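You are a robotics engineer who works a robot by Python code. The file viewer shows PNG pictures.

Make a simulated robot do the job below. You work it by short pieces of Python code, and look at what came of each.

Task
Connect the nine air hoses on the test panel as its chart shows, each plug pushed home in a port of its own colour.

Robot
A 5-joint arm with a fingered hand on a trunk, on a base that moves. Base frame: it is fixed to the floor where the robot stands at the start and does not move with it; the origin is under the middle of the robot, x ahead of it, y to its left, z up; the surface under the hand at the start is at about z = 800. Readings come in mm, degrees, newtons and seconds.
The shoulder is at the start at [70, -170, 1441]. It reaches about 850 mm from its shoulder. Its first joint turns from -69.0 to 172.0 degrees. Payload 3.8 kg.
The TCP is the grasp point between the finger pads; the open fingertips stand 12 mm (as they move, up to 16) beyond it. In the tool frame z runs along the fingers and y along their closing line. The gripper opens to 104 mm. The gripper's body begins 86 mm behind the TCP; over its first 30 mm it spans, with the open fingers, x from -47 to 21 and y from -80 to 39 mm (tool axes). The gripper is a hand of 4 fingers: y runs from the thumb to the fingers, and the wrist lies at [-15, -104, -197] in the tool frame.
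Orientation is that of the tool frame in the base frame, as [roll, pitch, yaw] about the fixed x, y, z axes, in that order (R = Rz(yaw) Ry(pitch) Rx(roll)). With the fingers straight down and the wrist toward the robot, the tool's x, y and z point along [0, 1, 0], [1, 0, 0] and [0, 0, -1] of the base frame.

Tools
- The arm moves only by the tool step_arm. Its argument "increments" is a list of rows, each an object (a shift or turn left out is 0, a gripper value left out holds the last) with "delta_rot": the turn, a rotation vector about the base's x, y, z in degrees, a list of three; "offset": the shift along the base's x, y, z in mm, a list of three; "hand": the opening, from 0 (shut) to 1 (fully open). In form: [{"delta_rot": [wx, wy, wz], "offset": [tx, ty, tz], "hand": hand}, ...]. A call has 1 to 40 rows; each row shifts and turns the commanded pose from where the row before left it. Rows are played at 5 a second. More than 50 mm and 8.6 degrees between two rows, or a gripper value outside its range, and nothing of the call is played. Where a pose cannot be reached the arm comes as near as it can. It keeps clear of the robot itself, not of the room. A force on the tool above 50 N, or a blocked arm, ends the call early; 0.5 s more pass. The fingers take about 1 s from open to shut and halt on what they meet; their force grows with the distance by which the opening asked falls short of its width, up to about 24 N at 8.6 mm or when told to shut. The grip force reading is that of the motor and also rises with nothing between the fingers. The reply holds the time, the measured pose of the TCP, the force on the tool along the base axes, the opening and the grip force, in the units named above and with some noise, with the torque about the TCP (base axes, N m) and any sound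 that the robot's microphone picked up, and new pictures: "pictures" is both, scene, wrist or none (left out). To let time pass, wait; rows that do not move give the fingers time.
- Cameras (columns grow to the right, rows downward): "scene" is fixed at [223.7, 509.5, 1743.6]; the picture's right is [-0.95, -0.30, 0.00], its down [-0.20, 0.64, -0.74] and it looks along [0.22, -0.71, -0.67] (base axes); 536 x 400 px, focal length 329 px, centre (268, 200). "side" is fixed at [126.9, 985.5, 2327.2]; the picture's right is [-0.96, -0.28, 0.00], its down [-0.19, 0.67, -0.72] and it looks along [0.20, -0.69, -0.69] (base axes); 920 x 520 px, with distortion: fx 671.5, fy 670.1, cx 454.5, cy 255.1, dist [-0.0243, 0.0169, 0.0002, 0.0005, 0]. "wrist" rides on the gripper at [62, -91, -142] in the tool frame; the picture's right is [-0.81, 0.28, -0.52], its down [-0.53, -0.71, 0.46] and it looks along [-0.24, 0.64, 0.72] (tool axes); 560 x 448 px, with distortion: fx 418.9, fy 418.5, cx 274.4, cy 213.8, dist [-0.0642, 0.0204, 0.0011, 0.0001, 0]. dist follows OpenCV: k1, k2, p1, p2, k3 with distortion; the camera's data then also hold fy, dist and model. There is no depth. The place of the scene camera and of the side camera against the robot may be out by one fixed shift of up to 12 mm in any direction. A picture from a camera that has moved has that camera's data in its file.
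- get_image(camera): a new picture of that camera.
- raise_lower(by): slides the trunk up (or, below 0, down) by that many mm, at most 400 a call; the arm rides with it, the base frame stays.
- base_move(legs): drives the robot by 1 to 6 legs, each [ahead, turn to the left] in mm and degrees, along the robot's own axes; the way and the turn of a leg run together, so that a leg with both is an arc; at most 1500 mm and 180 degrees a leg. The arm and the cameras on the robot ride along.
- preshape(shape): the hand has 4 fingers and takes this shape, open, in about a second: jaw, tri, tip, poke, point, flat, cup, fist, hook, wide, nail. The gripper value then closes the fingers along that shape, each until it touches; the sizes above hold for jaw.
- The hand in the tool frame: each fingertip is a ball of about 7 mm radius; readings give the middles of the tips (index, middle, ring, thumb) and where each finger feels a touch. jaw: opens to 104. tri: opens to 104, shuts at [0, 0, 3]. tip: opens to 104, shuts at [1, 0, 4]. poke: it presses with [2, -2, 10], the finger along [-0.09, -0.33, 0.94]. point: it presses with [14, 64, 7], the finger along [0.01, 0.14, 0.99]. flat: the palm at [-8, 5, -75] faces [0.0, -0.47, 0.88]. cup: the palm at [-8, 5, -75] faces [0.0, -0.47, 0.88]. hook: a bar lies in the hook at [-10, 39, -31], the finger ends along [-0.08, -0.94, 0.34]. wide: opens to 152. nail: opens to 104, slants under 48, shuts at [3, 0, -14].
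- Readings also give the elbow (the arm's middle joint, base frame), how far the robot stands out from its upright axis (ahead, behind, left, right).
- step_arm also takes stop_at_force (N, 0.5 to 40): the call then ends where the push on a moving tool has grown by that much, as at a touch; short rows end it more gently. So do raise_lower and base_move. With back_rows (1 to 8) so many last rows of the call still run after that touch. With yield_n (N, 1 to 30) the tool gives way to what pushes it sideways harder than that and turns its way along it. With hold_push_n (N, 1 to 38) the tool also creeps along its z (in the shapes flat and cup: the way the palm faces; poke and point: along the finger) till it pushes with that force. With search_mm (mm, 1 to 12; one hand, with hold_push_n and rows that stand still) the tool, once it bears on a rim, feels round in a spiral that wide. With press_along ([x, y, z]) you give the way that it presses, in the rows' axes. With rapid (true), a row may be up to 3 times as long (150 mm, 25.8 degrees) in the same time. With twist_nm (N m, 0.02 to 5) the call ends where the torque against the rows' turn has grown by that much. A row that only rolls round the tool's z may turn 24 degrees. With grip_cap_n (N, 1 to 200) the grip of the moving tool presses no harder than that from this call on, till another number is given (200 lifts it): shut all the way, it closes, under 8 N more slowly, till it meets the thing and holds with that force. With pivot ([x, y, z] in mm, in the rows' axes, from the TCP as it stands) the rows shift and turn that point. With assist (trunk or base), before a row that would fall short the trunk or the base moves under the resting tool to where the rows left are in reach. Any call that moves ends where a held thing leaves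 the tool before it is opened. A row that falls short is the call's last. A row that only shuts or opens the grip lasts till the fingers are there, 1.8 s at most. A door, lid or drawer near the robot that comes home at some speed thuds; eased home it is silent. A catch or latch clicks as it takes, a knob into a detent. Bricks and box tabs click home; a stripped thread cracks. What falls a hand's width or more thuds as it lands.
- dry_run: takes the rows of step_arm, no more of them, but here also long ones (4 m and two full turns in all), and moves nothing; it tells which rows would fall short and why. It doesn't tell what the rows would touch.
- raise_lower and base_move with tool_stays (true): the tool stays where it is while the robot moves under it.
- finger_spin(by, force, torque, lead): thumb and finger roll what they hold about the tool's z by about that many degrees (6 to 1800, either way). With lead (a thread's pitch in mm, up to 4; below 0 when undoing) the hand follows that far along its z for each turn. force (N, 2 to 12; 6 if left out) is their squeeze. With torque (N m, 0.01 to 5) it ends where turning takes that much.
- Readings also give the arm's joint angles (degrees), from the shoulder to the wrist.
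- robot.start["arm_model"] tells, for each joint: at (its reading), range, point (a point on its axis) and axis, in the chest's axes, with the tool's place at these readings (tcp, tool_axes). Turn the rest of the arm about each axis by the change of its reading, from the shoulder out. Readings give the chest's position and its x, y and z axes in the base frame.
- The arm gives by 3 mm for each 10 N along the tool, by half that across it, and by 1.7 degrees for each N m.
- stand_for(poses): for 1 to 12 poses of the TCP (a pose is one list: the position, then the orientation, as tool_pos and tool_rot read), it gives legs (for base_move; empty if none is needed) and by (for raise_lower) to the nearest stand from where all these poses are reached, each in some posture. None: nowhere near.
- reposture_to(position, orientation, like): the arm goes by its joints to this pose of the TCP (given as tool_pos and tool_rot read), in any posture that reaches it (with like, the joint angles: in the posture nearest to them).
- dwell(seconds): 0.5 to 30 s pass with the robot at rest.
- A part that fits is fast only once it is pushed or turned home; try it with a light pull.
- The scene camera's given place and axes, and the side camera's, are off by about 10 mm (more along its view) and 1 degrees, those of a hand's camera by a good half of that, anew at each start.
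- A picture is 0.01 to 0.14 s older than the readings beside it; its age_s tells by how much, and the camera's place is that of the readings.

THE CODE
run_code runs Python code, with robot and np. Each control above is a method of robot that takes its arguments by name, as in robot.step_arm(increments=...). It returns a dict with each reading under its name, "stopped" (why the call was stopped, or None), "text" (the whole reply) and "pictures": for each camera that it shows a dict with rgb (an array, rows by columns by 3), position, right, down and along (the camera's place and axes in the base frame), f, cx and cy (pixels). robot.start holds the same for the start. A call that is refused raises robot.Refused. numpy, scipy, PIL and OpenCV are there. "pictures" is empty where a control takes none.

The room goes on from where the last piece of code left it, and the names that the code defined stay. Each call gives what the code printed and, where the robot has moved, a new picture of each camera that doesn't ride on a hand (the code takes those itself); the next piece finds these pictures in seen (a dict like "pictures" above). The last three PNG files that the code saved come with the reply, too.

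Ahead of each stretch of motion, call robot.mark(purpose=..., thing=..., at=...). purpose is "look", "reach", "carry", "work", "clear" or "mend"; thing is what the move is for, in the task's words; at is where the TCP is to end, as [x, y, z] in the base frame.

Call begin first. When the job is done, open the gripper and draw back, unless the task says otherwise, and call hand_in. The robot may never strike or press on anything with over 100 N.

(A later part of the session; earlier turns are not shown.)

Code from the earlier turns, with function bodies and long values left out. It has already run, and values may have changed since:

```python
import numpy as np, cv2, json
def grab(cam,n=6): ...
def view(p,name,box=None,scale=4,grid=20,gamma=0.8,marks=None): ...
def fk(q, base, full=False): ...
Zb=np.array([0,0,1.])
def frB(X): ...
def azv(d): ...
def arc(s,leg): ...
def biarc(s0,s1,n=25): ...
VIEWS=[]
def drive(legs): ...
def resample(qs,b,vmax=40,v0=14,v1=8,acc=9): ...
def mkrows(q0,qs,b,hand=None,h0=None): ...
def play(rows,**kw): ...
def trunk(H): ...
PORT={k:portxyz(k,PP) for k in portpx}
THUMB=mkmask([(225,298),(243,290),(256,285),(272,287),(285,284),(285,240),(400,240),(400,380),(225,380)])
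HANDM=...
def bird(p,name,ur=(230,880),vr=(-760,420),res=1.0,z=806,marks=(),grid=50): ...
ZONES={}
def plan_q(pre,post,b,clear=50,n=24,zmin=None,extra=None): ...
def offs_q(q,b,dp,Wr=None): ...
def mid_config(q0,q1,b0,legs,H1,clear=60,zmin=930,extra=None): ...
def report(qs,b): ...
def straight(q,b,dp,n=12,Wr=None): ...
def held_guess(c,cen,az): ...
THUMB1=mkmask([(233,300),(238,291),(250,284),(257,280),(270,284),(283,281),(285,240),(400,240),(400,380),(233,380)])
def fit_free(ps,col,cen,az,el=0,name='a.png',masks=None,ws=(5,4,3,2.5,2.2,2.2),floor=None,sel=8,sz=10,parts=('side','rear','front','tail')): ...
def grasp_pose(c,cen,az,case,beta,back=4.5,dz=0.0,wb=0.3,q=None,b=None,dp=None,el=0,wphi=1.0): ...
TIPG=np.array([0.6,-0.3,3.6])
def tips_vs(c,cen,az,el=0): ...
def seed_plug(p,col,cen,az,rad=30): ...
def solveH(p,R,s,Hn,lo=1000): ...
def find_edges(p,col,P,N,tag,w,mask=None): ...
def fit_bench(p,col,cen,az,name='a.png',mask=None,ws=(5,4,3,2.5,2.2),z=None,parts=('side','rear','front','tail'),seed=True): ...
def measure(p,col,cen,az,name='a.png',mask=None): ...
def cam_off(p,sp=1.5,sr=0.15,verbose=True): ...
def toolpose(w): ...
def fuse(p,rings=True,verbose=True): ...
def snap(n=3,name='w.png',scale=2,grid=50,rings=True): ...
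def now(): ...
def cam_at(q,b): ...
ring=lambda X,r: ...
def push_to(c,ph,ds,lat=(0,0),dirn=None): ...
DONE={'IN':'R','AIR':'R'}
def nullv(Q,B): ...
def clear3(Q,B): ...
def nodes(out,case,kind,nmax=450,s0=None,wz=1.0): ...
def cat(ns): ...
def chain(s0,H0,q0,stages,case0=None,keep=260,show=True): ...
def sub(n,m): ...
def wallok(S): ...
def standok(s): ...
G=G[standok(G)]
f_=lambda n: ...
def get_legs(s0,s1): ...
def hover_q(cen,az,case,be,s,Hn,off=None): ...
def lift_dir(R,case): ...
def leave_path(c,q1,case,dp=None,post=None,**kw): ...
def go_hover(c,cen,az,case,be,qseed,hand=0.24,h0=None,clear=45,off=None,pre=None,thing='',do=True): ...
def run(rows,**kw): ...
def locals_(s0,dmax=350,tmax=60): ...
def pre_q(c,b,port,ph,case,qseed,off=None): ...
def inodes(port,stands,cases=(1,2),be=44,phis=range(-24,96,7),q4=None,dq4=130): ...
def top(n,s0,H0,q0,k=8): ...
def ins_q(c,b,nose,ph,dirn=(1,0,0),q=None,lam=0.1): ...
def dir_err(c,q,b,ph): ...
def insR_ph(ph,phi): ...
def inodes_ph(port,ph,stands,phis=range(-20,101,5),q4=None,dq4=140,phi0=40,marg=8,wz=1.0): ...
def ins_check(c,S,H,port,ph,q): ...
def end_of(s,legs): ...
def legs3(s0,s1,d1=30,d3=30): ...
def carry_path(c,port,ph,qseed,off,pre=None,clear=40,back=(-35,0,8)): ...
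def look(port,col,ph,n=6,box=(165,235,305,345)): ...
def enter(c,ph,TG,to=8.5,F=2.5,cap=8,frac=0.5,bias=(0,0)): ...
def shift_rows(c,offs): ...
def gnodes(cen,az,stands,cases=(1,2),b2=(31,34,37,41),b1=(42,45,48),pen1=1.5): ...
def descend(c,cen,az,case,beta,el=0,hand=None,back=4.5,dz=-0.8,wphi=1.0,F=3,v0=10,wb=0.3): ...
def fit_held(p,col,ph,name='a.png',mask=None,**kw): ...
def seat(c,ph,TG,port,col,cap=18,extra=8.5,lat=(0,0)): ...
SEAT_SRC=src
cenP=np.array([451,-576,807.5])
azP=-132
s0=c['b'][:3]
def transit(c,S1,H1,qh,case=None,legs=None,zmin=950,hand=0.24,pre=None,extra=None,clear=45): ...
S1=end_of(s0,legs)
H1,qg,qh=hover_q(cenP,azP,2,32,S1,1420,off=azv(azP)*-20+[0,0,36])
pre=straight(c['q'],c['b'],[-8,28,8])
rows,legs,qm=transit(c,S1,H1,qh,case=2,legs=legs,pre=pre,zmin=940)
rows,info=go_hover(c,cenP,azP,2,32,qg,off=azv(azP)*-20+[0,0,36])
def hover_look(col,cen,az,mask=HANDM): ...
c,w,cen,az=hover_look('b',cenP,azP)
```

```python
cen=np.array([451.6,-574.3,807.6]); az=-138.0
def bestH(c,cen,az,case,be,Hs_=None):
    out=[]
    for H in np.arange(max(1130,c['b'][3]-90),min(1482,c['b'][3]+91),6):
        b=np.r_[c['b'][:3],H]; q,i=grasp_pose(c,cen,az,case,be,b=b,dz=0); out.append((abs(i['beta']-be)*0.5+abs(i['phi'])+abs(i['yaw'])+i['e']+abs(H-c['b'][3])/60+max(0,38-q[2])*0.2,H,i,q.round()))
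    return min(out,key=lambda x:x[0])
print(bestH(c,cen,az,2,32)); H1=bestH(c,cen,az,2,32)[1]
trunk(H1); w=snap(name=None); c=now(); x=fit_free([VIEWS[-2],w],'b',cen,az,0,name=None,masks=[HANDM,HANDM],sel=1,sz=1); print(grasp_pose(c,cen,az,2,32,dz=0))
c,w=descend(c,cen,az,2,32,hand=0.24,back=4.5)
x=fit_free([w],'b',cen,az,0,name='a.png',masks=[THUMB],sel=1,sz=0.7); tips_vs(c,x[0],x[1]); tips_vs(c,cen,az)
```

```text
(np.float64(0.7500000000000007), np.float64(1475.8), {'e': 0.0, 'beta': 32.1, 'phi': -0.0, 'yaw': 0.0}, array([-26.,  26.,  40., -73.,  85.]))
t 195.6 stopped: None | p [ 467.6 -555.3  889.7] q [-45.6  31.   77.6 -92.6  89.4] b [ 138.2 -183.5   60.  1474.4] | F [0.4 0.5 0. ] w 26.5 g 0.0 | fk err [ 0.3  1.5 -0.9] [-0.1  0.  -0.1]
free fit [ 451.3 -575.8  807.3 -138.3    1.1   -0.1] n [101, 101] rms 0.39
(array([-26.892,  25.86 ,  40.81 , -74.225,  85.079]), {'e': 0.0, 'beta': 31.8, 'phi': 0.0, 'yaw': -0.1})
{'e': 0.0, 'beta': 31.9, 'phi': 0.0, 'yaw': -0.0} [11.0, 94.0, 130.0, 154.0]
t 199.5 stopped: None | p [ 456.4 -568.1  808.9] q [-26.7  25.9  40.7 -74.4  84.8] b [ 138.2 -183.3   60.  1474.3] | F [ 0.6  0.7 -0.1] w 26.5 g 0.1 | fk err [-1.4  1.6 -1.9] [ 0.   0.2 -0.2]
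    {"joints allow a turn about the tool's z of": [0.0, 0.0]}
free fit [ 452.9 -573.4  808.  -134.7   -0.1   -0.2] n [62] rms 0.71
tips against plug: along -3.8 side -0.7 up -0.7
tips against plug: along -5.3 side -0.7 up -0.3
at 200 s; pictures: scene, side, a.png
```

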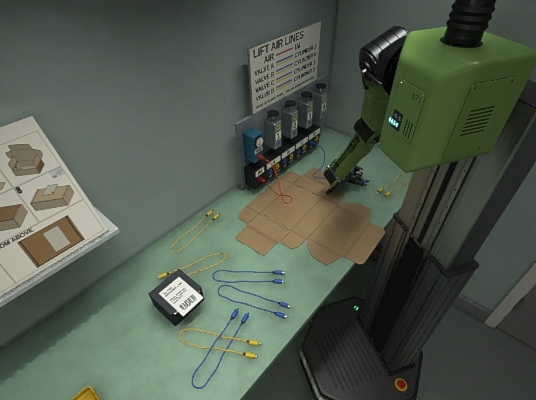

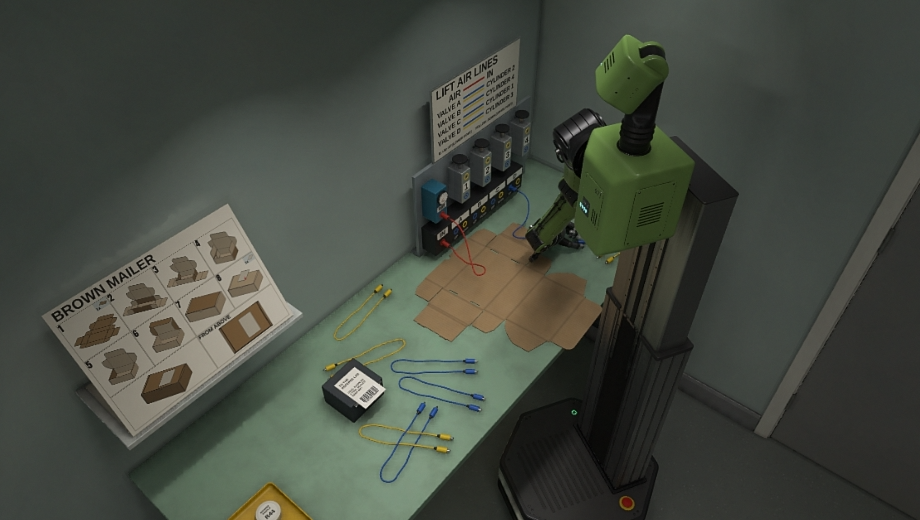

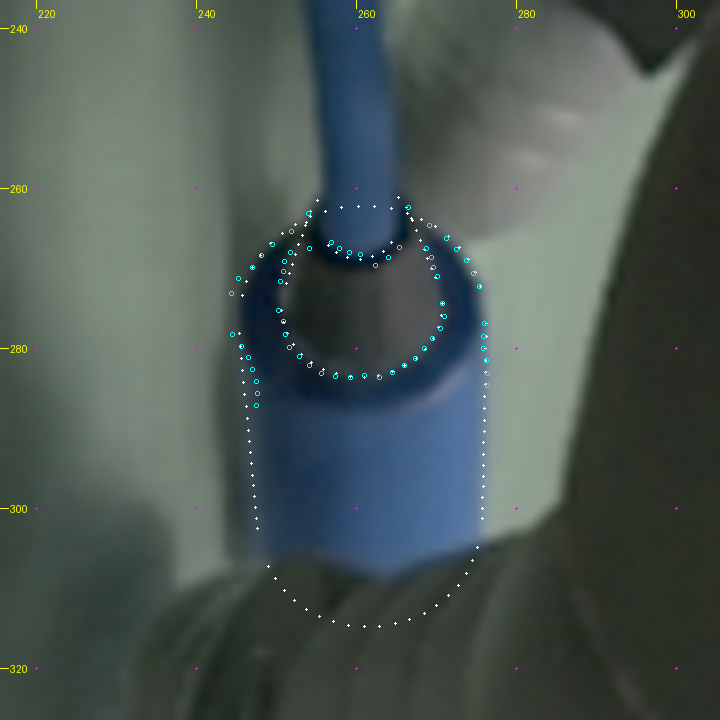

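```python
def close(c,down=0.5,cap=12):
    q1=offs_q(c['q'],c['b'],[0,0,-down]); rows=mkrows(c['q'],[q1],c['b']); rows[0]['hand']=0.0
    r=play(rows+[{},{},{},{}],grip_cap_n=cap); print('   tips',r['fingertips'][0],r['fingertips'][3]); w=snap(name=None); return now(),w
g=held_guess(c,(cen+x[0])/2,az); c,w=close(c,down=0.5,cap=12); ph=fit_held(w,'b',g,name=None)
s0=c['b'][:3]; ST=np.r_[locals_(s0,400,70),G[(G[:,1]<100)][::2]]
n3b=inodes_ph('3b',ph,ST,q4=c['q'][4],dq4=210); js=top(n3b,s0,c['b'][3],c['q'],6)
nY4=gnodes((370,-565,807),80,ST,(1,)); res=chain(s0,c['b'][3],c['q'],[n3b,nY4],case0=2)
```

```text
t 201.0 stopped: None | p [ 456.3 -569.   809.6] q [-26.7  25.9  40.5 -74.1  84.5] b [ 137.9 -183.2   60.  1474.3] | F [ 0.4 -0.7  2.9] w 10.4 g 12.2 | fk err [-1.   1.5 -0.9] [-0.1  0.   0.1]
    {'mean force': [0.42, -0.83, 2.12], 'touch': [[2.3, 6.9, 6.9], None, None, [-0.4, -7.9, 2.1]], "joints allow a turn about the tool's z of": [0.0, 0.0]}
   tips [1.0, 9.4, 4.3] [0.1, -14.3, 2.5]
held n 63 rms 0.65 dr -0.1 | ahead 4.7 low -0.4 y -1.0 beta -31.2 yaw -1.5 nose [-13.6  -1.7  26.4]
456 3.48 case 2 [  66. -285.   50.] 1460.0 [-51.  71.  85. -33. -31.] x 65 cs 1.19 cl 39.0 94.0 null [-0.1  -0.06  0.05  0.34 -0.8   0.49] legs [-104.   -8.  -21.   -2.]
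430 3.48 case 2 [  81. -265.   50.] 1452.0 [-47.  66.  87. -48. -47.] x 80 cs 1.13 cl 38.0 86.0 null [-0.06 -0.02 -0.05 -0.04 -0.9   0.43] legs [-100.  -10.   -0.    0.]
384 3.49 case 2 [ 106. -221.   40.] 1460.0 [-39.  62.  87. -41. -59.] x 75 cs 1.02 cl 38.0 89.0 null [-0.08 -0.01 -0.03 -0.13 -0.95  0.27] legs [-42. -17.  -8.  -3.]
410 3.51 case 2 [  92. -243.   45.] 1444.0 [-44.  66.  89. -48. -52.] x 80 cs 1.09 cl 38.0 86.0 null [-0.06 -0.02 -0.05 -0.09 -0.92  0.38] legs [-42.  -8. -33.  -7.]
446 3.51 case 2 [  71. -289.   55.] 1460.0 [-49.  65.  85. -48. -43.] x 80 cs 1.17 cl 37.0 86.0 null [-0.06 -0.02 -0.05 -0.   -0.89  0.46] legs [-62.  -2. -63.  -3.]
416 3.52 case 2 [  75. -275.   50.] 1460.0 [-42.  62.  85. -48. -53.] x 80 cs 1.1 cl 38.0 86.0 null [-0.06 -0.01 -0.06 -0.13 -0.93  0.34] legs [-68.  -5. -43.  -5.]
total 8.48
  ins case 2 [  66. -285.   50.] 1460.0 [-51.  71.  85. -33. -31.] x 65 cost 1.19 cl 39.0 94.0 null [-0.1  -0.06  0.05  0.34 -0.8   0.49] legs [-125.  -10.   -0.    0.]
  grasp case 1 [ -46. -384.   35.] 1460.0 [-33.  30.  61.  24.  88.] x 48 cost 2.59 cl 24.0 234.0 null [ 0.06 -0.   -0.09  0.33  0.58  0.74] legs [ -50.   -7. -100.   -8.]
at 201 s; pictures: scene, side
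```

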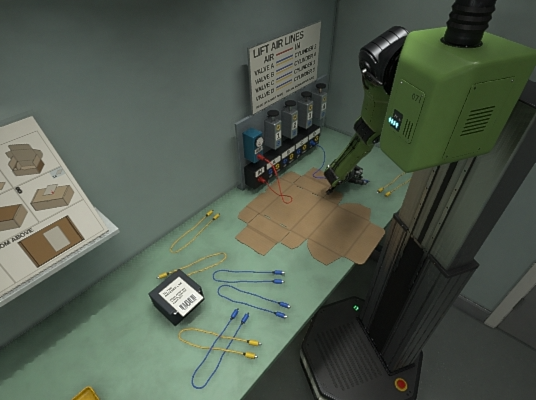

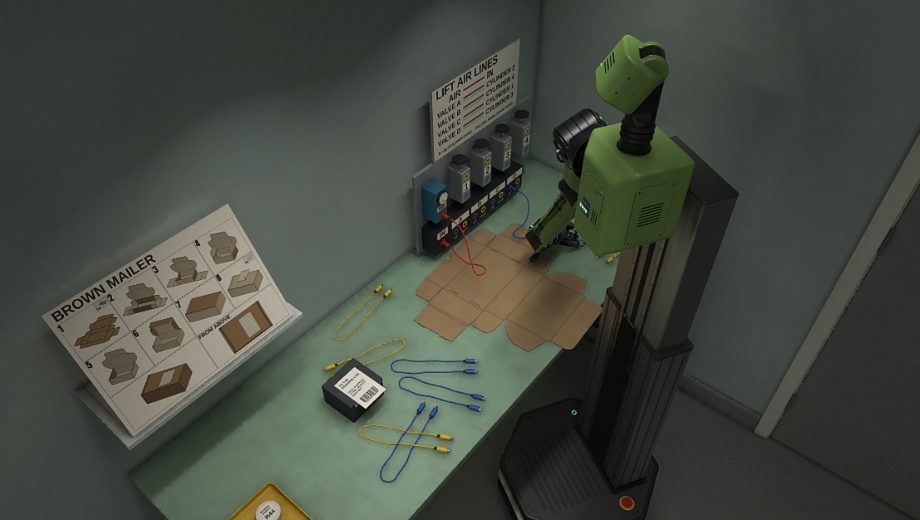

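```python
H=c['b'][3]
ins_check(c,s0,H,'3b',ph,[-55,65,85,-45,-40])
for lg in((-125,-10),(-150,-15),(-170,-20),(-200,-20),(-200,-28)):
    S=arc(s0,lg); print(lg,S.round()); ins_check(c,S,H,'3b',ph,[-45,68,85,-40,-40])
```

```text
1474.3 [-65.  59.  88. -51. -36.] [-65.  60.  82. -46. -36.] [-64.  61.  79. -43. -36.] e 14.38 11.59 phi 87.9 87.9 dir [-5.5 -7.6] [-4.9 -7. ] [-4.2 -6.2] clear [32.0, 83.0, 133.0, 297.0]
(-125, -10) [  66. -285.   50.]
1474.3 [-49.  65.  89. -41. -40.] [-44.  64.  82. -35. -42.] [-45.  66.  78. -24. -34.] e 0.03 0.03 phi 69.6 58.9 dir [-0.6 -1.9] [0.1 0.2] [0.1 0.2] clear [25.0, 93.0, 164.0, 311.0]
(-150, -15) [  47. -302.   45.]
1474.3 [-43.  66.  85. -22. -33.] [-39.  65.  75.  -6. -28.] [-33.  62.  62.  15. -22.] e 0.1 0.15 phi 50.8 24.3 dir [-0.1 -0.3] [0.1 0.7] [-0.4  0.9] clear [25.0, 109.0, 172.0, 301.0]
(-170, -20) [  29. -313.   40.]
1474.3 [-27.  57.  58.  31. -17.] [-23.  56.  58.  27. -21.] [-15.  52.  51.  27. -23.] e 14.95 5.52 phi 4.8 4.1 dir [-0.9  0.8] [-3.1  3.8] [-8.9  6.8] clear [25.0, 116.0, 197.0, 267.0]
(-200, -20) [  10. -336.   40.]
1474.3 [-20.  53.  55.  34. -17.] [-20.  54.  57.  29. -20.] [ -9.  49.  47.  31. -21.] e 26.05 12.45 phi -2.7 -3.7 dir [-4.   2.6] [-4.1  4.5] [-11.3   6.9] clear [30.0, 117.0, 196.0, 255.0]
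(-200, -28) [   0. -326.   32.]
1474.3 [ -5.  42.  50.  38. -13.] [-19.  52.  62.  29. -22.] [  5.  39.  42.  35. -25.] e 82.49 23.15 phi -22.5 -18.0 dir [-16.4   2.6] [-8.4  6.8] [-21.8   8.5] clear [33.0, 108.0, 207.0, 213.0]
at 201 s; pictures: none, as the robot has not moved
```

```python
def tether(anchor,L=320):
    return lambda p,R:(np.maximum(0,np.linalg.norm(p-np.array(anchor),axis=1)-L)**2).sum()/200
def carry_transit(c,legs,H1,port,ph,qseed,zmin=930,anchor=None,lift=(0,0,28),extra=None):
    b1=np.r_[end_of(c['b'],legs),H1]; q0,e=ins_q(c,b1,PORT[port],ph,q=qseed); q1a,e=ins_q(c,b1,PORT[port]+[-60,0,0],ph,q=q0,lam=0.4)
    pre=straight(c['q'],c['b'],lift); ex=tether(PORT[anchor]-[35,0,0]) if anchor else extra
    qm=mid_config(pre[-1],q1a,c['b'],legs,H1,zmin=max(zmin,890+c['b'][3]-H1),extra=ex)
    path=np.r_[pre,plan_q([pre[-1],2*pre[-1]-pre[0]],[qm],c['b'],clear=45,extra=ex if anchor else None)]; qs=resample(path,c['b'],vmax=36,v0=6,acc=7); report(qs,c['b']); print('legs',np.round(legs).tolist())
    report(resample(plan_q([qm],[q1a],b1),b1),b1)
    return mkrows(c['q'],qs,c['b']),qm,q0
legs=[(-125,-10)]; del ZONES['Db']; ZONES['Db']=([690,-602,830],[768,-580,880])
rows,qm,q0=carry_transit(c,legs,H,'3b',ph,[-44,64,82,-35,-42],anchor='Db')
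```

```text
mid [-50.  52.  92. -57.  -3.] clear 60.0 266.0 hand [ 688. -430.  930.] [ 624. -541.  930.] [ 566. -624.  930.]
rows 25 env [-7 -2  6 19 30 36 40 43 47 50 54 58 61 66 70 74 79 84 80 76 71 68 65 62 60] self 155.0
  path [[457, -570, 813], [457, -570, 839], [497, -554, 860], [540, -534, 870], [580, -513, 881], [615, -489, 893], [647, -464, 908], [675, -441, 923], [688, -430, 930]] [ 688. -430.  930.]
legs [[-125, -10]]
rows 11 env [111 106  97  88  82  80  81  83  74  68  65] self 269.0
  path [[571, -622, 932], [580, -618, 937], [592, -612, 943], [607, -605, 950], [622, -597, 958], [637, -589, 965], [651, -582, 973], [663, -575, 980], [672, -569, 985], [678, -566, 988], [681, -564, 990]] [ 681. -564.  990.]
at 201 s; pictures: none, as the robot has not moved
```

```python
robot.mark(purpose='carry',thing='second plug of the blue hose from valve D to cylinder 3 lower port',at=list(frB(PORT['3b']-[33,0,0])))
r=run(rows); r=drive(legs); w=snap(name=None); c=now(); ph=fit_held(w,'b',ph,name=None)
rows=carry_path(c,'3b',ph,q0,np.array([-7,0,0.]),back=(-30,0,-6))
r=run(rows); c,w,ph,TG=look('3b','b',ph)
```

```text
t 206.5 stopped: None | p [ 689.8 -429.3  928. ] q [-49.3  51.3  91.8 -57.6  -2.7] b [ 138.2 -183.4   60.  1474.3] | F [0.5 0.  1. ] w 8.8 g 5.0 | fk err [ 1.1  0.9 -0.9] [-0.1  0.1  0.2]
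    {'touch': [[1.3, 6.5, 4.3], None, None, [1.5, -8.5, 3.1]], "joints allow a turn about the tool's z of": [0.0, 0.0]}
t 208.2 stopped: None | p [ 564.6 -624.8  928.3] q [-49.4  51.4  92.  -57.8  -2.6] b [  65.5 -284.5   49.9 1473.8] | F [ 0.1 -1.2 -0.3] w 10.2 g 5.1 | fk err [ 0.4 -1.1 -1. ] [ 0.1  0.1 -0.1]
    {'touch': [[0.7, 6.3, 3.8], None, None, [0.6, -7.6, 3.1]]}
rings ['4b'] [ 0.09  0.34 -0.36  0.02  0.05  0.05] max res 0.0
held n 67 rms 0.52 dr -0.2 | ahead 4.2 low -0.1 y -0.8 beta -31.1 yaw -2.4 nose [-13.   -1.9  26.2]
pre [-48.  66.  84. -33. -38.] phi 65.7 err 0.01 0.22 0.02 dir [-0.  -0.1] end [-47.  68.  78. -21. -31.] clear [26.0, 92.0, 164.0, 314.0]
rows 13 env [109 107  96  82  70  65  65  64  49  37  25  16  13] self 267.0
  path [[569, -622, 931], [578, -619, 933], [591, -615, 937], [609, -609, 941], [629, -602, 948], [648, -596, 954], [665, -589, 961], [682, -582, 968], [696, -576, 975], [709, -570, 980], [720, -566, 985], [729, -564, 988], [733, -564, 989]] [ 733. -564.  989.]
  nose [[-76, -34, -29], [-59, -24, -21], [-44, -15, -15], [-31, -8, -9], [-20, -3, -4], [-11, 0, -1], [-7, 0, 0]]
t 211.2 stopped: None | p [ 733.5 -562.7  988.2] q [-47.5  66.   84.4 -33.7 -37.8] b [  67.2 -283.1   49.9 1474. ] | F [-0.2 -0.4  0.3] w 10.2 g 5.5 | fk err [ 0.1 -0.5 -0.7] [ 0. -0. -0.]
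    {'touch': [[0.7, 6.8, 4.3], None, None, [-0.2, -7.7, 2.0]], "joints allow a turn about the tool's z of": [0.0, 0.0]}
rings ['Cy', 'Db', 'Dy', '4b'] [ 1.63  0.03 -0.86  0.06 -0.05 -0.04] max res 0.1
held n 64 rms 0.54 dr 0.0 | ahead 5.1 low -0.5 y -0.8 beta -31.8 yaw -1.9 nose [-14.1  -1.7  26.5]
TG [-0.1  0.   0. ] nose-port [-3.9  2.6 -0.4] dir [ 0.7 -0.1] rear [-39.1   2.2  -0.4]
at 211 s; pictures: scene, side, a.png
```

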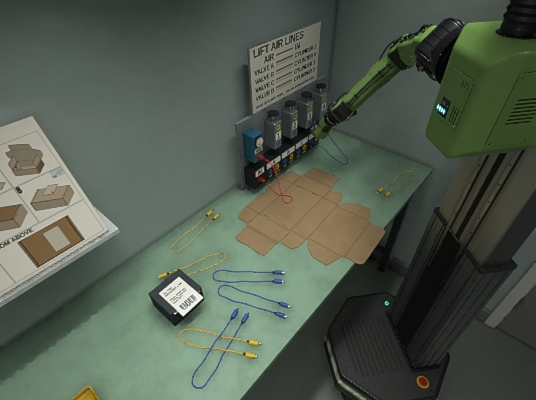

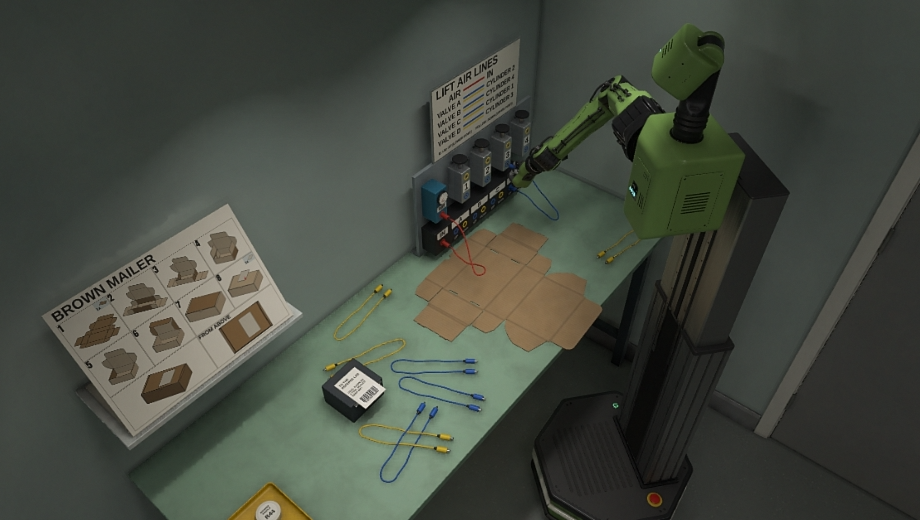

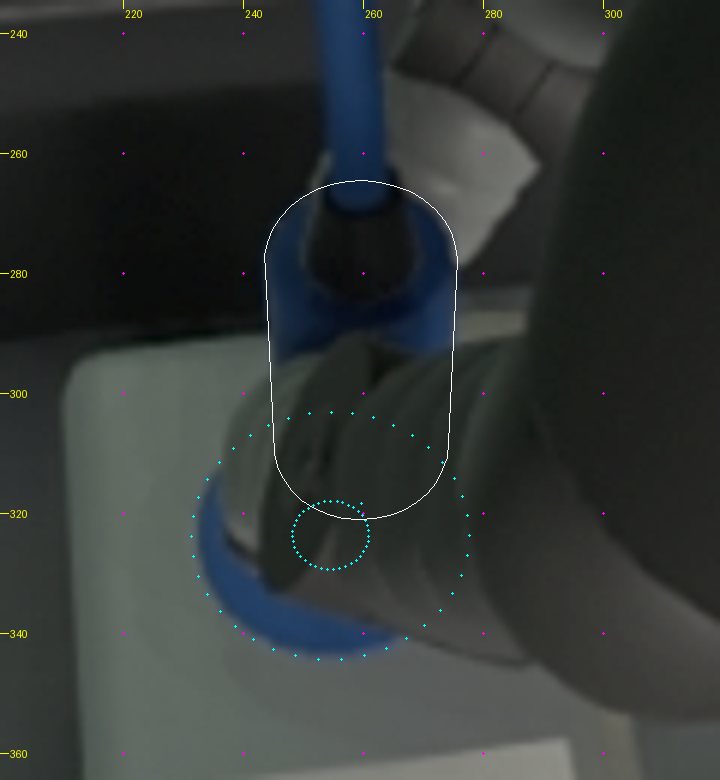

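```python
def insert(c,ph,TG,port,col,cap=12,frac=0.8,bias=(0,0),label=None):
    robot.mark(purpose='work',thing=label or 'plug into port '+port,at=list(frB(TG+[10,0,0]-c['Rt']@ph[0])))
    r=enter(c,ph,TG,frac=frac,F=3,cap=cap,bias=bias); c,w,ph,TG=look(port,col,ph,n=4); d=c['pt']+c['Rt']@ph[0]-TG
    if d[0]<2.0 or abs(d[1:]).max()>2.5: print('NOT IN'); return c,w,ph,TG,False
    rear=d-35.2*c['Rt']@ph[1]; c,w,ph,ok=seat(c,ph,TG,port,col,lat=tuple(np.clip(-0.6*rear[1:],-1.5,1.5))); return c,w,ph,TG,ok
c,w,ph,TG,ok=insert(c,ph,TG,'3b','b',label='blue plug into cylinder 3 lower port'); print(ok)
sd=grab('side',6); bird(sd,'b.png',ur=(260,860),vr=(-860,-160),res=1)
```

```text
end q [-48.  67.  81. -28. -33.] dir [0.2 0.1]
t 213.5 stopped: stopped in row 8: the force on the tool changed by as much as was asked; the commanded pose now lies on the row's line, as far along as the tool got | p [ 741.1 -565.3  987.9] q [-47.4  66.6  82.4 -30.2 -35.2] b [  67.  -283.1   49.9 1474. ] | F [-1.  -0.2 -0.6] w 8.4 g 9.7 | fk err [ 0.3 -1.  -0.8] [ 0.   0.1 -0.1]
    {'touch': [[0.6, 6.3, 4.5], None, None, [0.0, -8.3, 3.4]], "joints allow a turn about the tool's z of": [0.0, 0.0], 'stopped in row 8': "the force on the tool changed by as much as was asked; the commanded pose now lies on the row's line, as far along as the tool got"}
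rings ['Cy', 'Db', 'Dy', '4b'] [ 1.71  0.7  -1.04  0.08 -0.02  0.01] max res 0.1
held n 63 rms 0.49 dr -0.0 | ahead 4.7 low -0.4 y -0.8 beta -31.4 yaw -1.5 nose [-13.6  -1.5  26.5]
TG [-0.1 -0.   0.1] nose-port [ 2.9  0.4 -1. ] dir [ 0.  -0.4] rear [-32.3   0.4  -0.8]
t 215.6 stopped: None | p [ 751.5 -565.2  988.2] q [-47.8  68.   78.6 -21.7 -29.7] b [  63.6 -283.8   49.9 1473.1] | F [-13.    0.8  -1.5] w 9.1 g 17.4 | fk err [2.4 0.3 2. ] [ 0.  -0.1  0. ]
    {'touch': [[1.0, 6.5, 3.3], None, None, [2.3, -8.1, 2.3]], "joints allow a turn about the tool's z of": [0.0, 0.0], 'heard': 'snap'}
rings ['Ab', 'Ay', 'Cb', 'Cy', 'Db', 'Dy', '4b'] [ 1.55  1.31  0.11  0.17 -0.02  0.01] max res 0.2
held n 67 rms 0.48 dr -0.1 | ahead 2.1 low 0.3 y -0.6 beta -31.8 yaw -1.9 nose [-11.9  -1.4  24.5]
SNAP nose [10.2  0.3 -1.4]
t 217.2 stopped: None | p [ 746.2 -565.9  988. ] q [-48.1  67.7  81.3 -27.4 -33. ] b [  69.1 -284.8   49.9 1474.5] | F [ 6.3  0.  -2.4] w 7.6 g 18.1 | fk err [-1.7  1.1 -2.6] [-0.   0.1 -0. ]
    {'mean force': [5.11, -2.5, -1.57], 'touch': [[-0.5, 6.0, 3.4], None, None, [-0.8, -7.7, 1.3]], "joints allow a turn about the tool's z of": [0.0, 0.0]}
rings ['Cb', 'Db', 'Dy', '4b'] [ 1.71  0.96 -0.98  0.06 -0.   -0.02] max res 0.2
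held n 59 rms 0.58 dr -0.1 | ahead 5.8 low -1.3 y -0.4 beta -31.1 yaw -1.3 nose [-14.9  -1.   27. ]
PULL [ 5.7 -0.3 -1.6] nose [10.3 -0.1 -0.7]
True
at 217 s; pictures: scene, side, a.png, b.png
```

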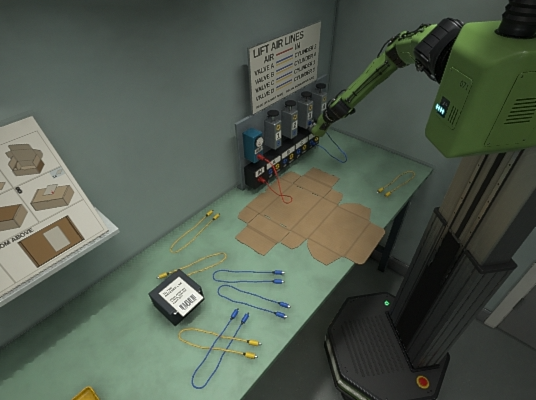

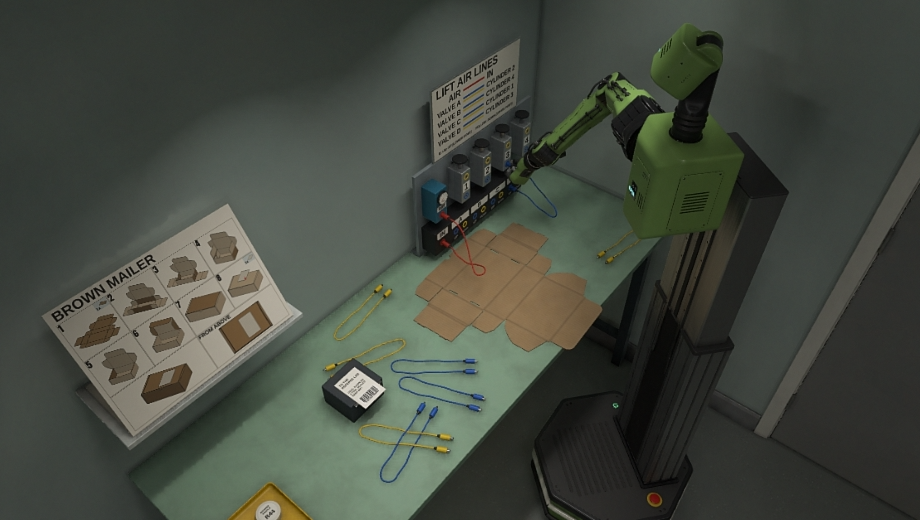

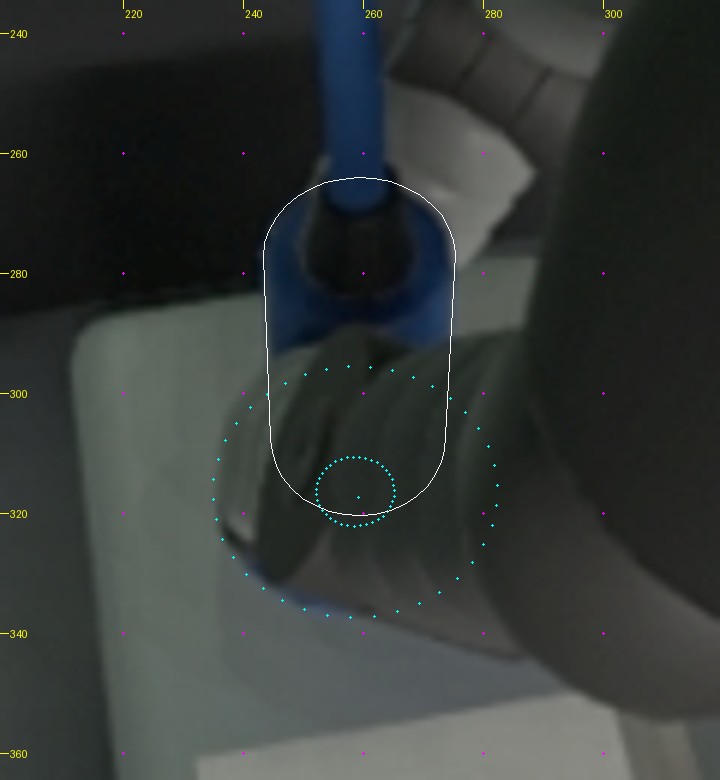

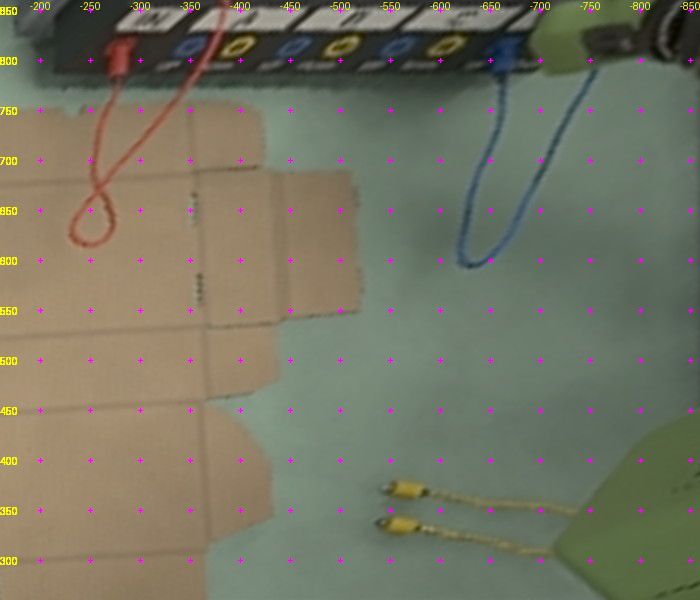

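```python
DONE['3b']='B4'
src=SEAT_SRC.replace("back=max(0,-F[0])/1.35+3.0","back=max(0,-F[0])/1.5+2.6"); exec(src); SEAT_SRC=src
del ZONES['Db']
ZONES['D1']=([690,-606,835],[768,-585,880]); ZONES['D2']=([595,-655,800],[700,-595,850]); ZONES['3b1']=([690,-582,960],[768,-558,996]); ZONES['3b2']=([645,-615,880],[690,-575,975]); ZONES['3b3']=([610,-650,830],[650,-605,900])
GR=G[(G[:,1]<0)]
for pos in((345,-575),(400,-590)):
  for a_ in(110,120,130,140,150,160,170):
    try: n=gnodes((*pos,807),a_,GR,(1,2),b1=(42,47,52),b2=(34,42,50),pen1=0)
    except Exception as e: n=None
    if n is None: print(pos,a_,'none'); continue
    j=np.argmin(n['cs']); print(pos,a_,len(n['S']),'case',n['case'][j],n['S'][j],n['H'][j],n['Q'][j].round(),n['x'][j],n['cs'][j].round(2))
```

```text
(345, -575) 110 484 case 1 [ 175. -375.   55.] 1452.0 [-54.  15.  48.  57.  64.] 52 0.77
(345, -575) 120 306 case 1 [ 150. -400.   65.] 1452.0 [-54.  14.  46.  59.  63.] 52 0.87
(345, -575) 130 170 case 1 [ 125. -450.   75.] 1452.0 [-55.  14.  50.  56.  63.] 52 0.71
(345, -575) 140 83 case 1 [ 100. -500.   85.] 1428.0 [-57.  16.  54.  58.  68.] 47 0.68
(345, -575) 150 36 case 1 [  75. -500.   95.] 1444.0 [-54.  15.  40.  65.  64.] 52 1.45
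(345, -575) 160 69 case 2 [ 150. -200.   10.] 1452.0 [  -0.   24.   52. -106.   91.] 42 2.04
(345, -575) 170 136 case 2 [ 100. -250.   20.] 1460.0 [  -1.   22.   53. -106.   92.] 42 1.9
(400, -590) 110 473 case 1 [ 175. -375.   50.] 1428.0 [-58.  25.  60.  50.  70.] 52 1.68
(400, -590) 120 282 case 1 [ 150. -400.   60.] 1428.0 [-57.  24.  56.  54.  69.] 52 1.71
(400, -590) 130 136 case 1 [ 125. -450.   75.] 1404.0 [-55.  22.  44.  70.  76.] 42 1.91
(400, -590) 140 51 case 1 [ 100. -500.   85.] 1404.0 [-55.  22.  43.  70.  77.] 42 2.06
(400, -590) 150 23 case 2 [ 175. -225.    5.] 1452.0 [   6.   22.   52. -107.   99.] 50 2.58
(400, -590) 160 45 case 2 [ 150. -275.   15.] 1460.0 [   7.   20.   43. -106.   95.] 42 2.22
(400, -590) 170 112 case 2 [ 125. -250.   20.] 1444.0 [   2.   24.   50. -107.   89.] 42 2.15
at 217 s; pictures: none, as the robot has not moved
```

```python
cenP=np.array([370,-566,807.3]); azP=82
s0=c['b'][:3]; ST=np.r_[locals_(s0,400,70),G[(G[:,1]<-100)]]
nY=gnodes(cenP,azP,ST,(1,),b1=(42,44,46),pen1=0); nD=inodes_ph('Dy',(np.array([20,-1.8,25.5]),np.array([0.69,-0.03,0.72])),ST,q4=85,dq4=100)
def joint(nA,nB,s0,H0,q0,k=6,wH=1/120):
    d={tuple(s.round(1)):j for j,s in enumerate(nB['S'])}; pr=[(i,d[tuple(s.round(1))]) for i,s in enumerate(nA['S']) if tuple(s.round(1)) in d]
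    if not pr: print('no common stand'); return []
    i,j=np.array(pr).T; cb,lg=biarc(np.array(s0[:3]),nA['S'][i],12); same=abs(nA['S'][i]-s0[:3]).max(1)<1e-6; cb=np.where(same,0,cb+0.9); lg[same]=0
    t=cb+nA['cs'][i]+nB['cs'][j]+abs(nA['H'][i]-H0)/400+abs(nA['H'][i]-nB['H'][j])*wH+abs(nA['Q'][i]-q0).max(1)/200+abs(nA['Q'][i]-nB['Q'][j]).max(1)/130; o=np.argsort(t)[:k]
    for m in o: print(t[m].round(2),nA['S'][i[m]].round(),'legs',lg[m].round(),'| G',nA['H'][i[m]],nA['Q'][i[m]].round(),nA['x'][i[m]],nA['cs'][i[m]].round(1),nA['nv'][i[m]].round(2),'| I',nB['H'][j[m]],nB['Q'][j[m]].round(),nB['x'][j[m]],nB['cs'][j[m]].round(1),'hz',nB['hz'][j[m]].round())
    return [(nA['S'][i[m]],nA['H'][i[m]],nA['Q'][i[m]],nB['H'][j[m]],nB['Q'][j[m]]) for m in o]
J=joint(nY,nD,s0,c['b'][3],c['q'])
```

```text
7.04 [   0. -375.   30.] legs [-96.   8. -18. -28.] | G 1420.0 [-41.  33.  75.  22.  88.] 46 1.4 [ 0.05  0.02 -0.11  0.33  0.55  0.76] | I 1420.0 [ 17.  35.  45. -40. 143.] 25 2.6 hz -18.0
7.6 [  -7. -349.   30.] legs [-50. -10. -50. -10.] | G 1420.0 [-41.  35.  71.  26.  90.] 46 1.8 [ 0.06  0.01 -0.12  0.35  0.54  0.76] | I 1380.0 [ 14.  38.  53. -47. 142.] 20 2.7 hz -20.0
7.63 [ -25. -375.   35.] legs [-89.  -7. -42.  -7.] | G 1452.0 [-35.  31.  61.  29.  89.] 46 1.4 [ 0.06 -0.   -0.1   0.35  0.54  0.77] | I 1388.0 [ 14.  40.  48. -46. 146.] 20 3.0 hz -20.0
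7.64 [   0. -350.   30.] legs [-72.  -8. -23. -12.] | G 1420.0 [-42.  35.  71.  26.  90.] 46 1.8 [ 0.06  0.01 -0.12  0.36  0.54  0.76] | I 1380.0 [ 12.  39.  56. -49. 143.] 20 2.8 hz -20.0
7.64 [  12. -333.   30.] legs [-75. -20.  -0.   0.] | G 1428.0 [-41.  34.  66.  31.  89.] 46 1.9 [ 0.05  0.   -0.13  0.39  0.51  0.77] | I 1396.0 [ 10.  39.  54. -45. 144.] 20 2.8 hz -20.0
7.65 [  50. -301.   30.] legs [-21. -17.  -4.  -3.] | G 1436.0 [-43.  33.  59.  40.  88.] 46 2.2 [ 0.04 -0.02 -0.13  0.46  0.44  0.77] | I 1428.0 [  3.  40.  53. -38. 149.] 20 2.8 hz -20.0
at 217 s; pictures: none, as the robot has not moved
```

```python
S1=np.array([0,-375,30.]); H1,qg,qh=hover_q(cenP,azP,1,45,S1,1420); print(H1,qg.round(),qh.round())
for a_ in(78,86): print(a_,hover_q(cenP,a_,1,45,S1,1420)[0])
rows,legs,qm=transit(c,S1,H1,qh,case=2,zmin=980)
```

```text
1415.0 [-41.  33.  74.  24.  89.] [-48.  42.  74.  31.  98.]
78 1445.0
86 1390.0
mid [-38.  45.  80.  37.  86.] clear 60.0 241.0 hand [ 548. -279.  980.] [ 479. -316.  980.] [ 452. -533.  980.]
rows 28 env [-21 -15   1  12  25  35  42  48  55  62  70  77  85  93  97  97  87  77  69  63  59  58  61  66  73  79  83  86] self 241.0
  path [[745, -563, 993], [717, -513, 993], [692, -463, 967], [663, -412, 955], [630, -365, 954], [594, -325, 959], [559, -290, 972]] [ 548. -279.  980.]
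legs [[-110.0, 6.0], [-4.0, -26.0]]
rows 7 env [58 56 53 48 36 29 26] self 229.0
  path [[445, -540, 913], [432, -553, 901], [413, -570, 885], [393, -590, 869], [378, -604, 857], [368, -614, 850], [363, -618, 847]] [ 363. -618.  847.]
at 217 s; pictures: none, as the robot has not moved
```

```python
def go(c,rows,legs,H1,qm,clear_thing,reach_thing,at):
    robot.mark(purpose='clear',thing=clear_thing,at=list(frB(fk(qm,c['b'])[0]))); r=run(rows)
    robot.mark(purpose='reach',thing=reach_thing,at=list(frB(at)))
    up=H1>c['b'][3]+6
    if up: trunk(H1)
    if legs: drive(legs)
    if not up and abs(H1-c['b'][3])>6: trunk(H1)
    w=snap(name=None); return now(),w
c,w=go(c,rows,legs,H1,qm,'blue plug in cylinder 3','plug of the yellow hose at the right',cenP)
view(w,'b.png',None,1.5,grid=50)
rows,info=go_hover(c,cenP,azP,1,45,qg); r=run(rows); c,w,cen,az=hover_look('y',cenP,azP); print(grasp_pose(c,cen,az,1,45,dz=0))
```

```text
t 224.6 stopped: None | p [ 545.  -277.5  978.6] q [-37.9  45.3  80.1  36.7  86.2] b [  67.2 -283.2   49.9 1472.4] | F [-0.6 -0.5  0. ] w 23.8 g 0.0 | fk err [-0.1 -0.2  0.7] [0. 0. 0.]
    {"joints allow a turn about the tool's z of": [0.0, 0.0]}
t 227.5 stopped: None | p [ 446.4 -533.8  979.5] q [-37.9  45.2  80.   36.9  86.1] b [  -4.3 -372.6   29.6 1472.5] | F [ 0.3 -0.4 -0.1] w 23.8 g 0.0 | fk err [ 1.  -0.9  1.7] [ 0.1 -0.   0.1]
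t 228.8 stopped: None | p [ 447.1 -532.6  920.2] q [-37.8  45.1  79.9  36.9  86. ] b [  -3.1 -372.4   29.6 1415.8] | F [-0.2 -0.4 -0.5] w 23.8 g 0.0 | fk err [ 0.3  0.  -0.5] [ 0.2  0.  -0. ]
rings ['IN', 'AIR', 'Ab', 'Ay', 'Bb', '1b', '2b', '3b'] [ 1.23  0.84 -0.25  0.18 -0.05  0.04] max res 0.5
{'e': 0.0, 'beta': 46.4, 'phi': 0.0, 'yaw': -0.1} qg [-41.  33.  75.  21.  88.] qh [-48.  43.  76.  29.  97.]
rows 7 env [58 56 53 47 42 33 25] self 232.0
  path [[439, -541, 914], [426, -554, 902], [408, -572, 886], [388, -594, 873], [373, -611, 863], [363, -620, 854], [362, -619, 847]] [ 362. -619.  847.]
t 230.7 stopped: None | p [ 361.7 -620.5  846.1] q [-48.1  43.4  75.8  29.   97.4] b [  -3.7 -371.8   29.6 1413.5] | F [-0.6  0.8  1.1] w 23.8 g 0.1 | fk err [ 1.4 -2.  -0.2] [ 0.  -0.1 -0.1]
    {"joints allow a turn about the tool's z of": [0.0, 0.0]}
bench fit [ 370.1 -562.7   82.1   -0.2] n 82 rms 0.5 {'front': 0.15, 'tside': -0.14, 'junc': -0.41, 'tbase': -0.57, 'side': -0.06, 'rear': 0.16}
(array([-40.966,  32.889,  75.483,  21.6  ,  87.889]), {'e': 0.0, 'beta': 46.0, 'phi': 0.2, 'yaw': -0.4})
at 231 s; pictures: scene, side, b.png, a.png, w.png
```

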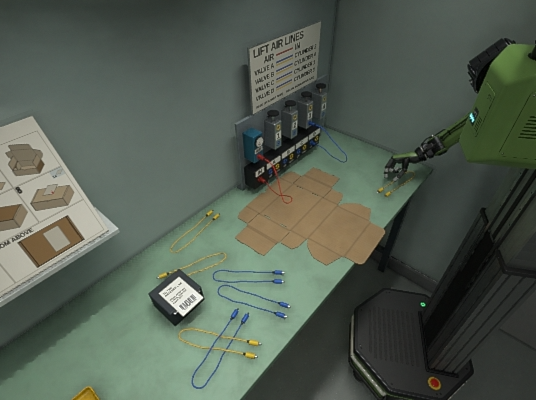

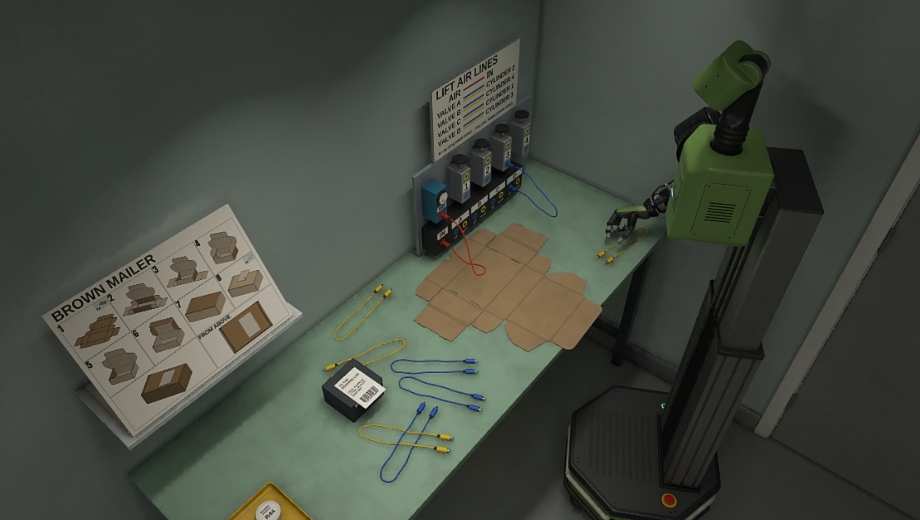

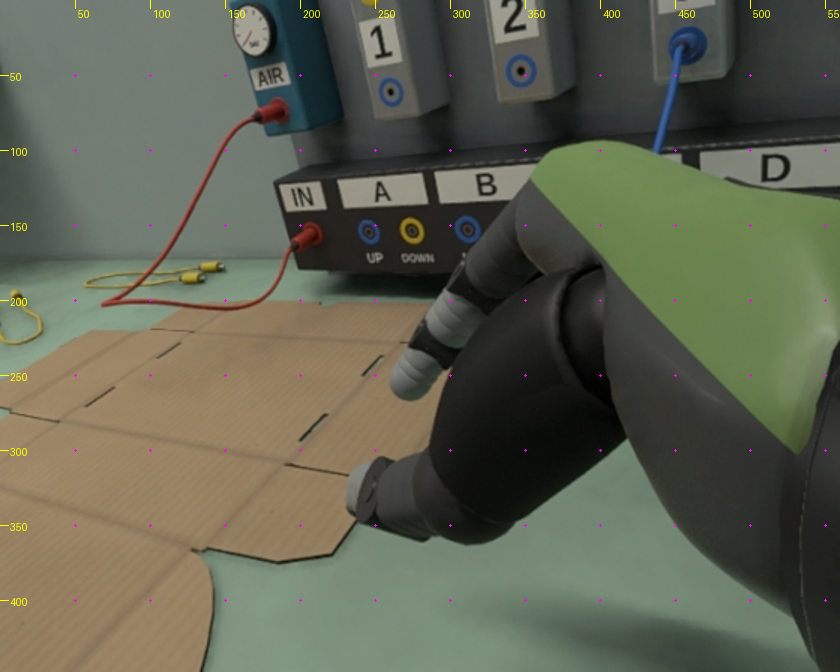

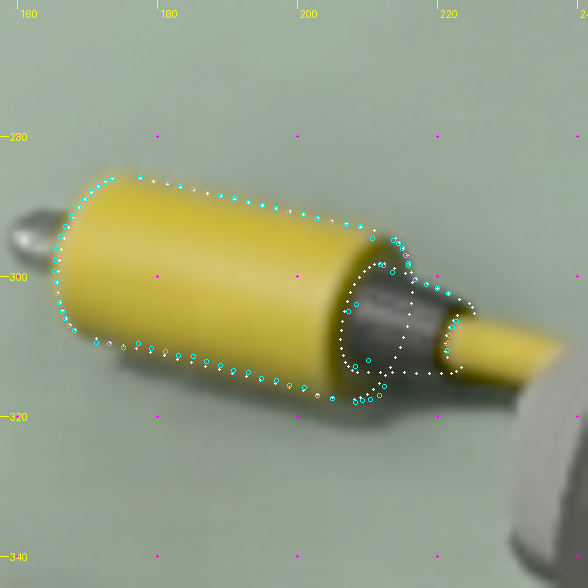

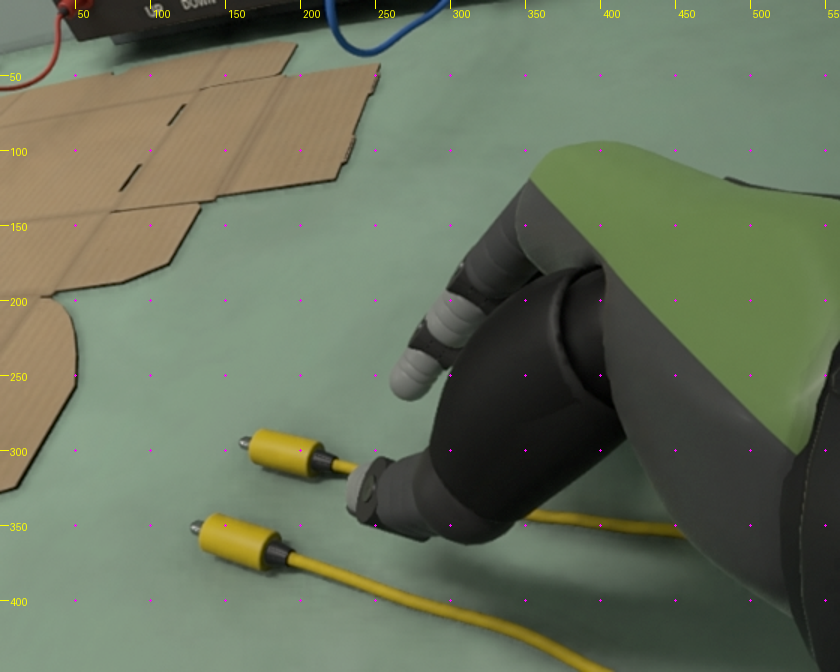

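```python
cen=np.array([370.1,-562.7,807.3])
c,w=descend(c,cen,az,1,45,hand=0.205,back=5,dz=0.3)
x=fit_free([w],'y',cen,az,0,name=None,masks=[THUMB1],sel=1,sz=0.7); tips_vs(c,x[0],x[1]); tips_vs(c,cen,az)
t=c['pt']+c['Rt']@TIPG-x[0]; side=t@np.cross(Zb,azv(az))
assert abs(side)<2.2 and -8<t@azv(az)<-3 and t[2]<3.6
g=held_guess(c,x[0],x[1]); c,w=close(c,down=max(1.5,t[2]),cap=9); ph=fit_held(w,'y',g,name='a.png')
ins_check(c,c['b'],c['b'][3],'Dy',ph,[17,35,45,-40,143])
```

```text
{'e': 0.0, 'beta': 45.9, 'phi': 0.2, 'yaw': -0.4} [18.0, 188.0, 90.0, 185.0]
t 234.2 stopped: stopped in row 7: the force on the tool changed by as much as was asked; the commanded pose now lies on the row's line, as far along as the tool got | p [ 369.3 -569.2  811.2] q [-41.3  33.2  76.   21.3  88.4] b [  -3.9 -371.7   29.6 1413.5] | F [ 0.2 -0.2  1. ] w 19.7 g 0.0 | fk err [1.4 0.2 0.1] [ 0.  -0.2 -0. ]
    {'touch': [None, None, None, [-5.7, -20.0, 12.4]], "joints allow a turn about the tool's z of": [0.0, 0.0], 'stopped in row 7': "the force on the tool changed by as much as was asked; the commanded pose now lies on the row's line, as far along as the tool got"}
free fit [ 369.7 -561.3  807.2   81.8   -0.1   -0.1] n [42] rms 0.39
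tips against plug: along -4.9 side -0.3 up 1.9
tips against plug: along -3.6 side 0.3 up 1.8
t 235.7 stopped: None | p [ 369.7 -570.8  810.2] q [-41.   33.1  75.5  21.7  88.1] b [  -4.2 -371.6   29.6 1413.5] | F [ 0.2 -0.8  4.6] w 8.6 g 9.0 | fk err [ 0.9 -1.2 -0.2] [-0.  0. -0.]
    {'mean force': [-0.08, -0.86, 5.08], 'touch': [[-0.4, 6.5, 4.6], None, None, [0.1, -9.1, 5.0]], "joints allow a turn about the tool's z of": [0.0, 0.0]}
   tips [1.3, 9.8, 3.6] [2.2, -13.7, 3.4]
held n 43 rms 0.39 dr -0.1 | ahead 5.6 low 2.3 y -1.1 beta 46.8 yaw -1.3 nose [19.4 -1.8 24.4]
1413.5 [  9.  36.  57. -48. 143.] [ 18.  35.  45. -43. 138.] [ 24.  34.  35. -38. 135.] e 0.0 0.0 phi 21.4 22.8 dir [-0.  0.] [-0.  0.] [ 0. -0.] clear [18.0, -26.0, 74.0, 209.0]
at 236 s; pictures: scene, side, a.png
```

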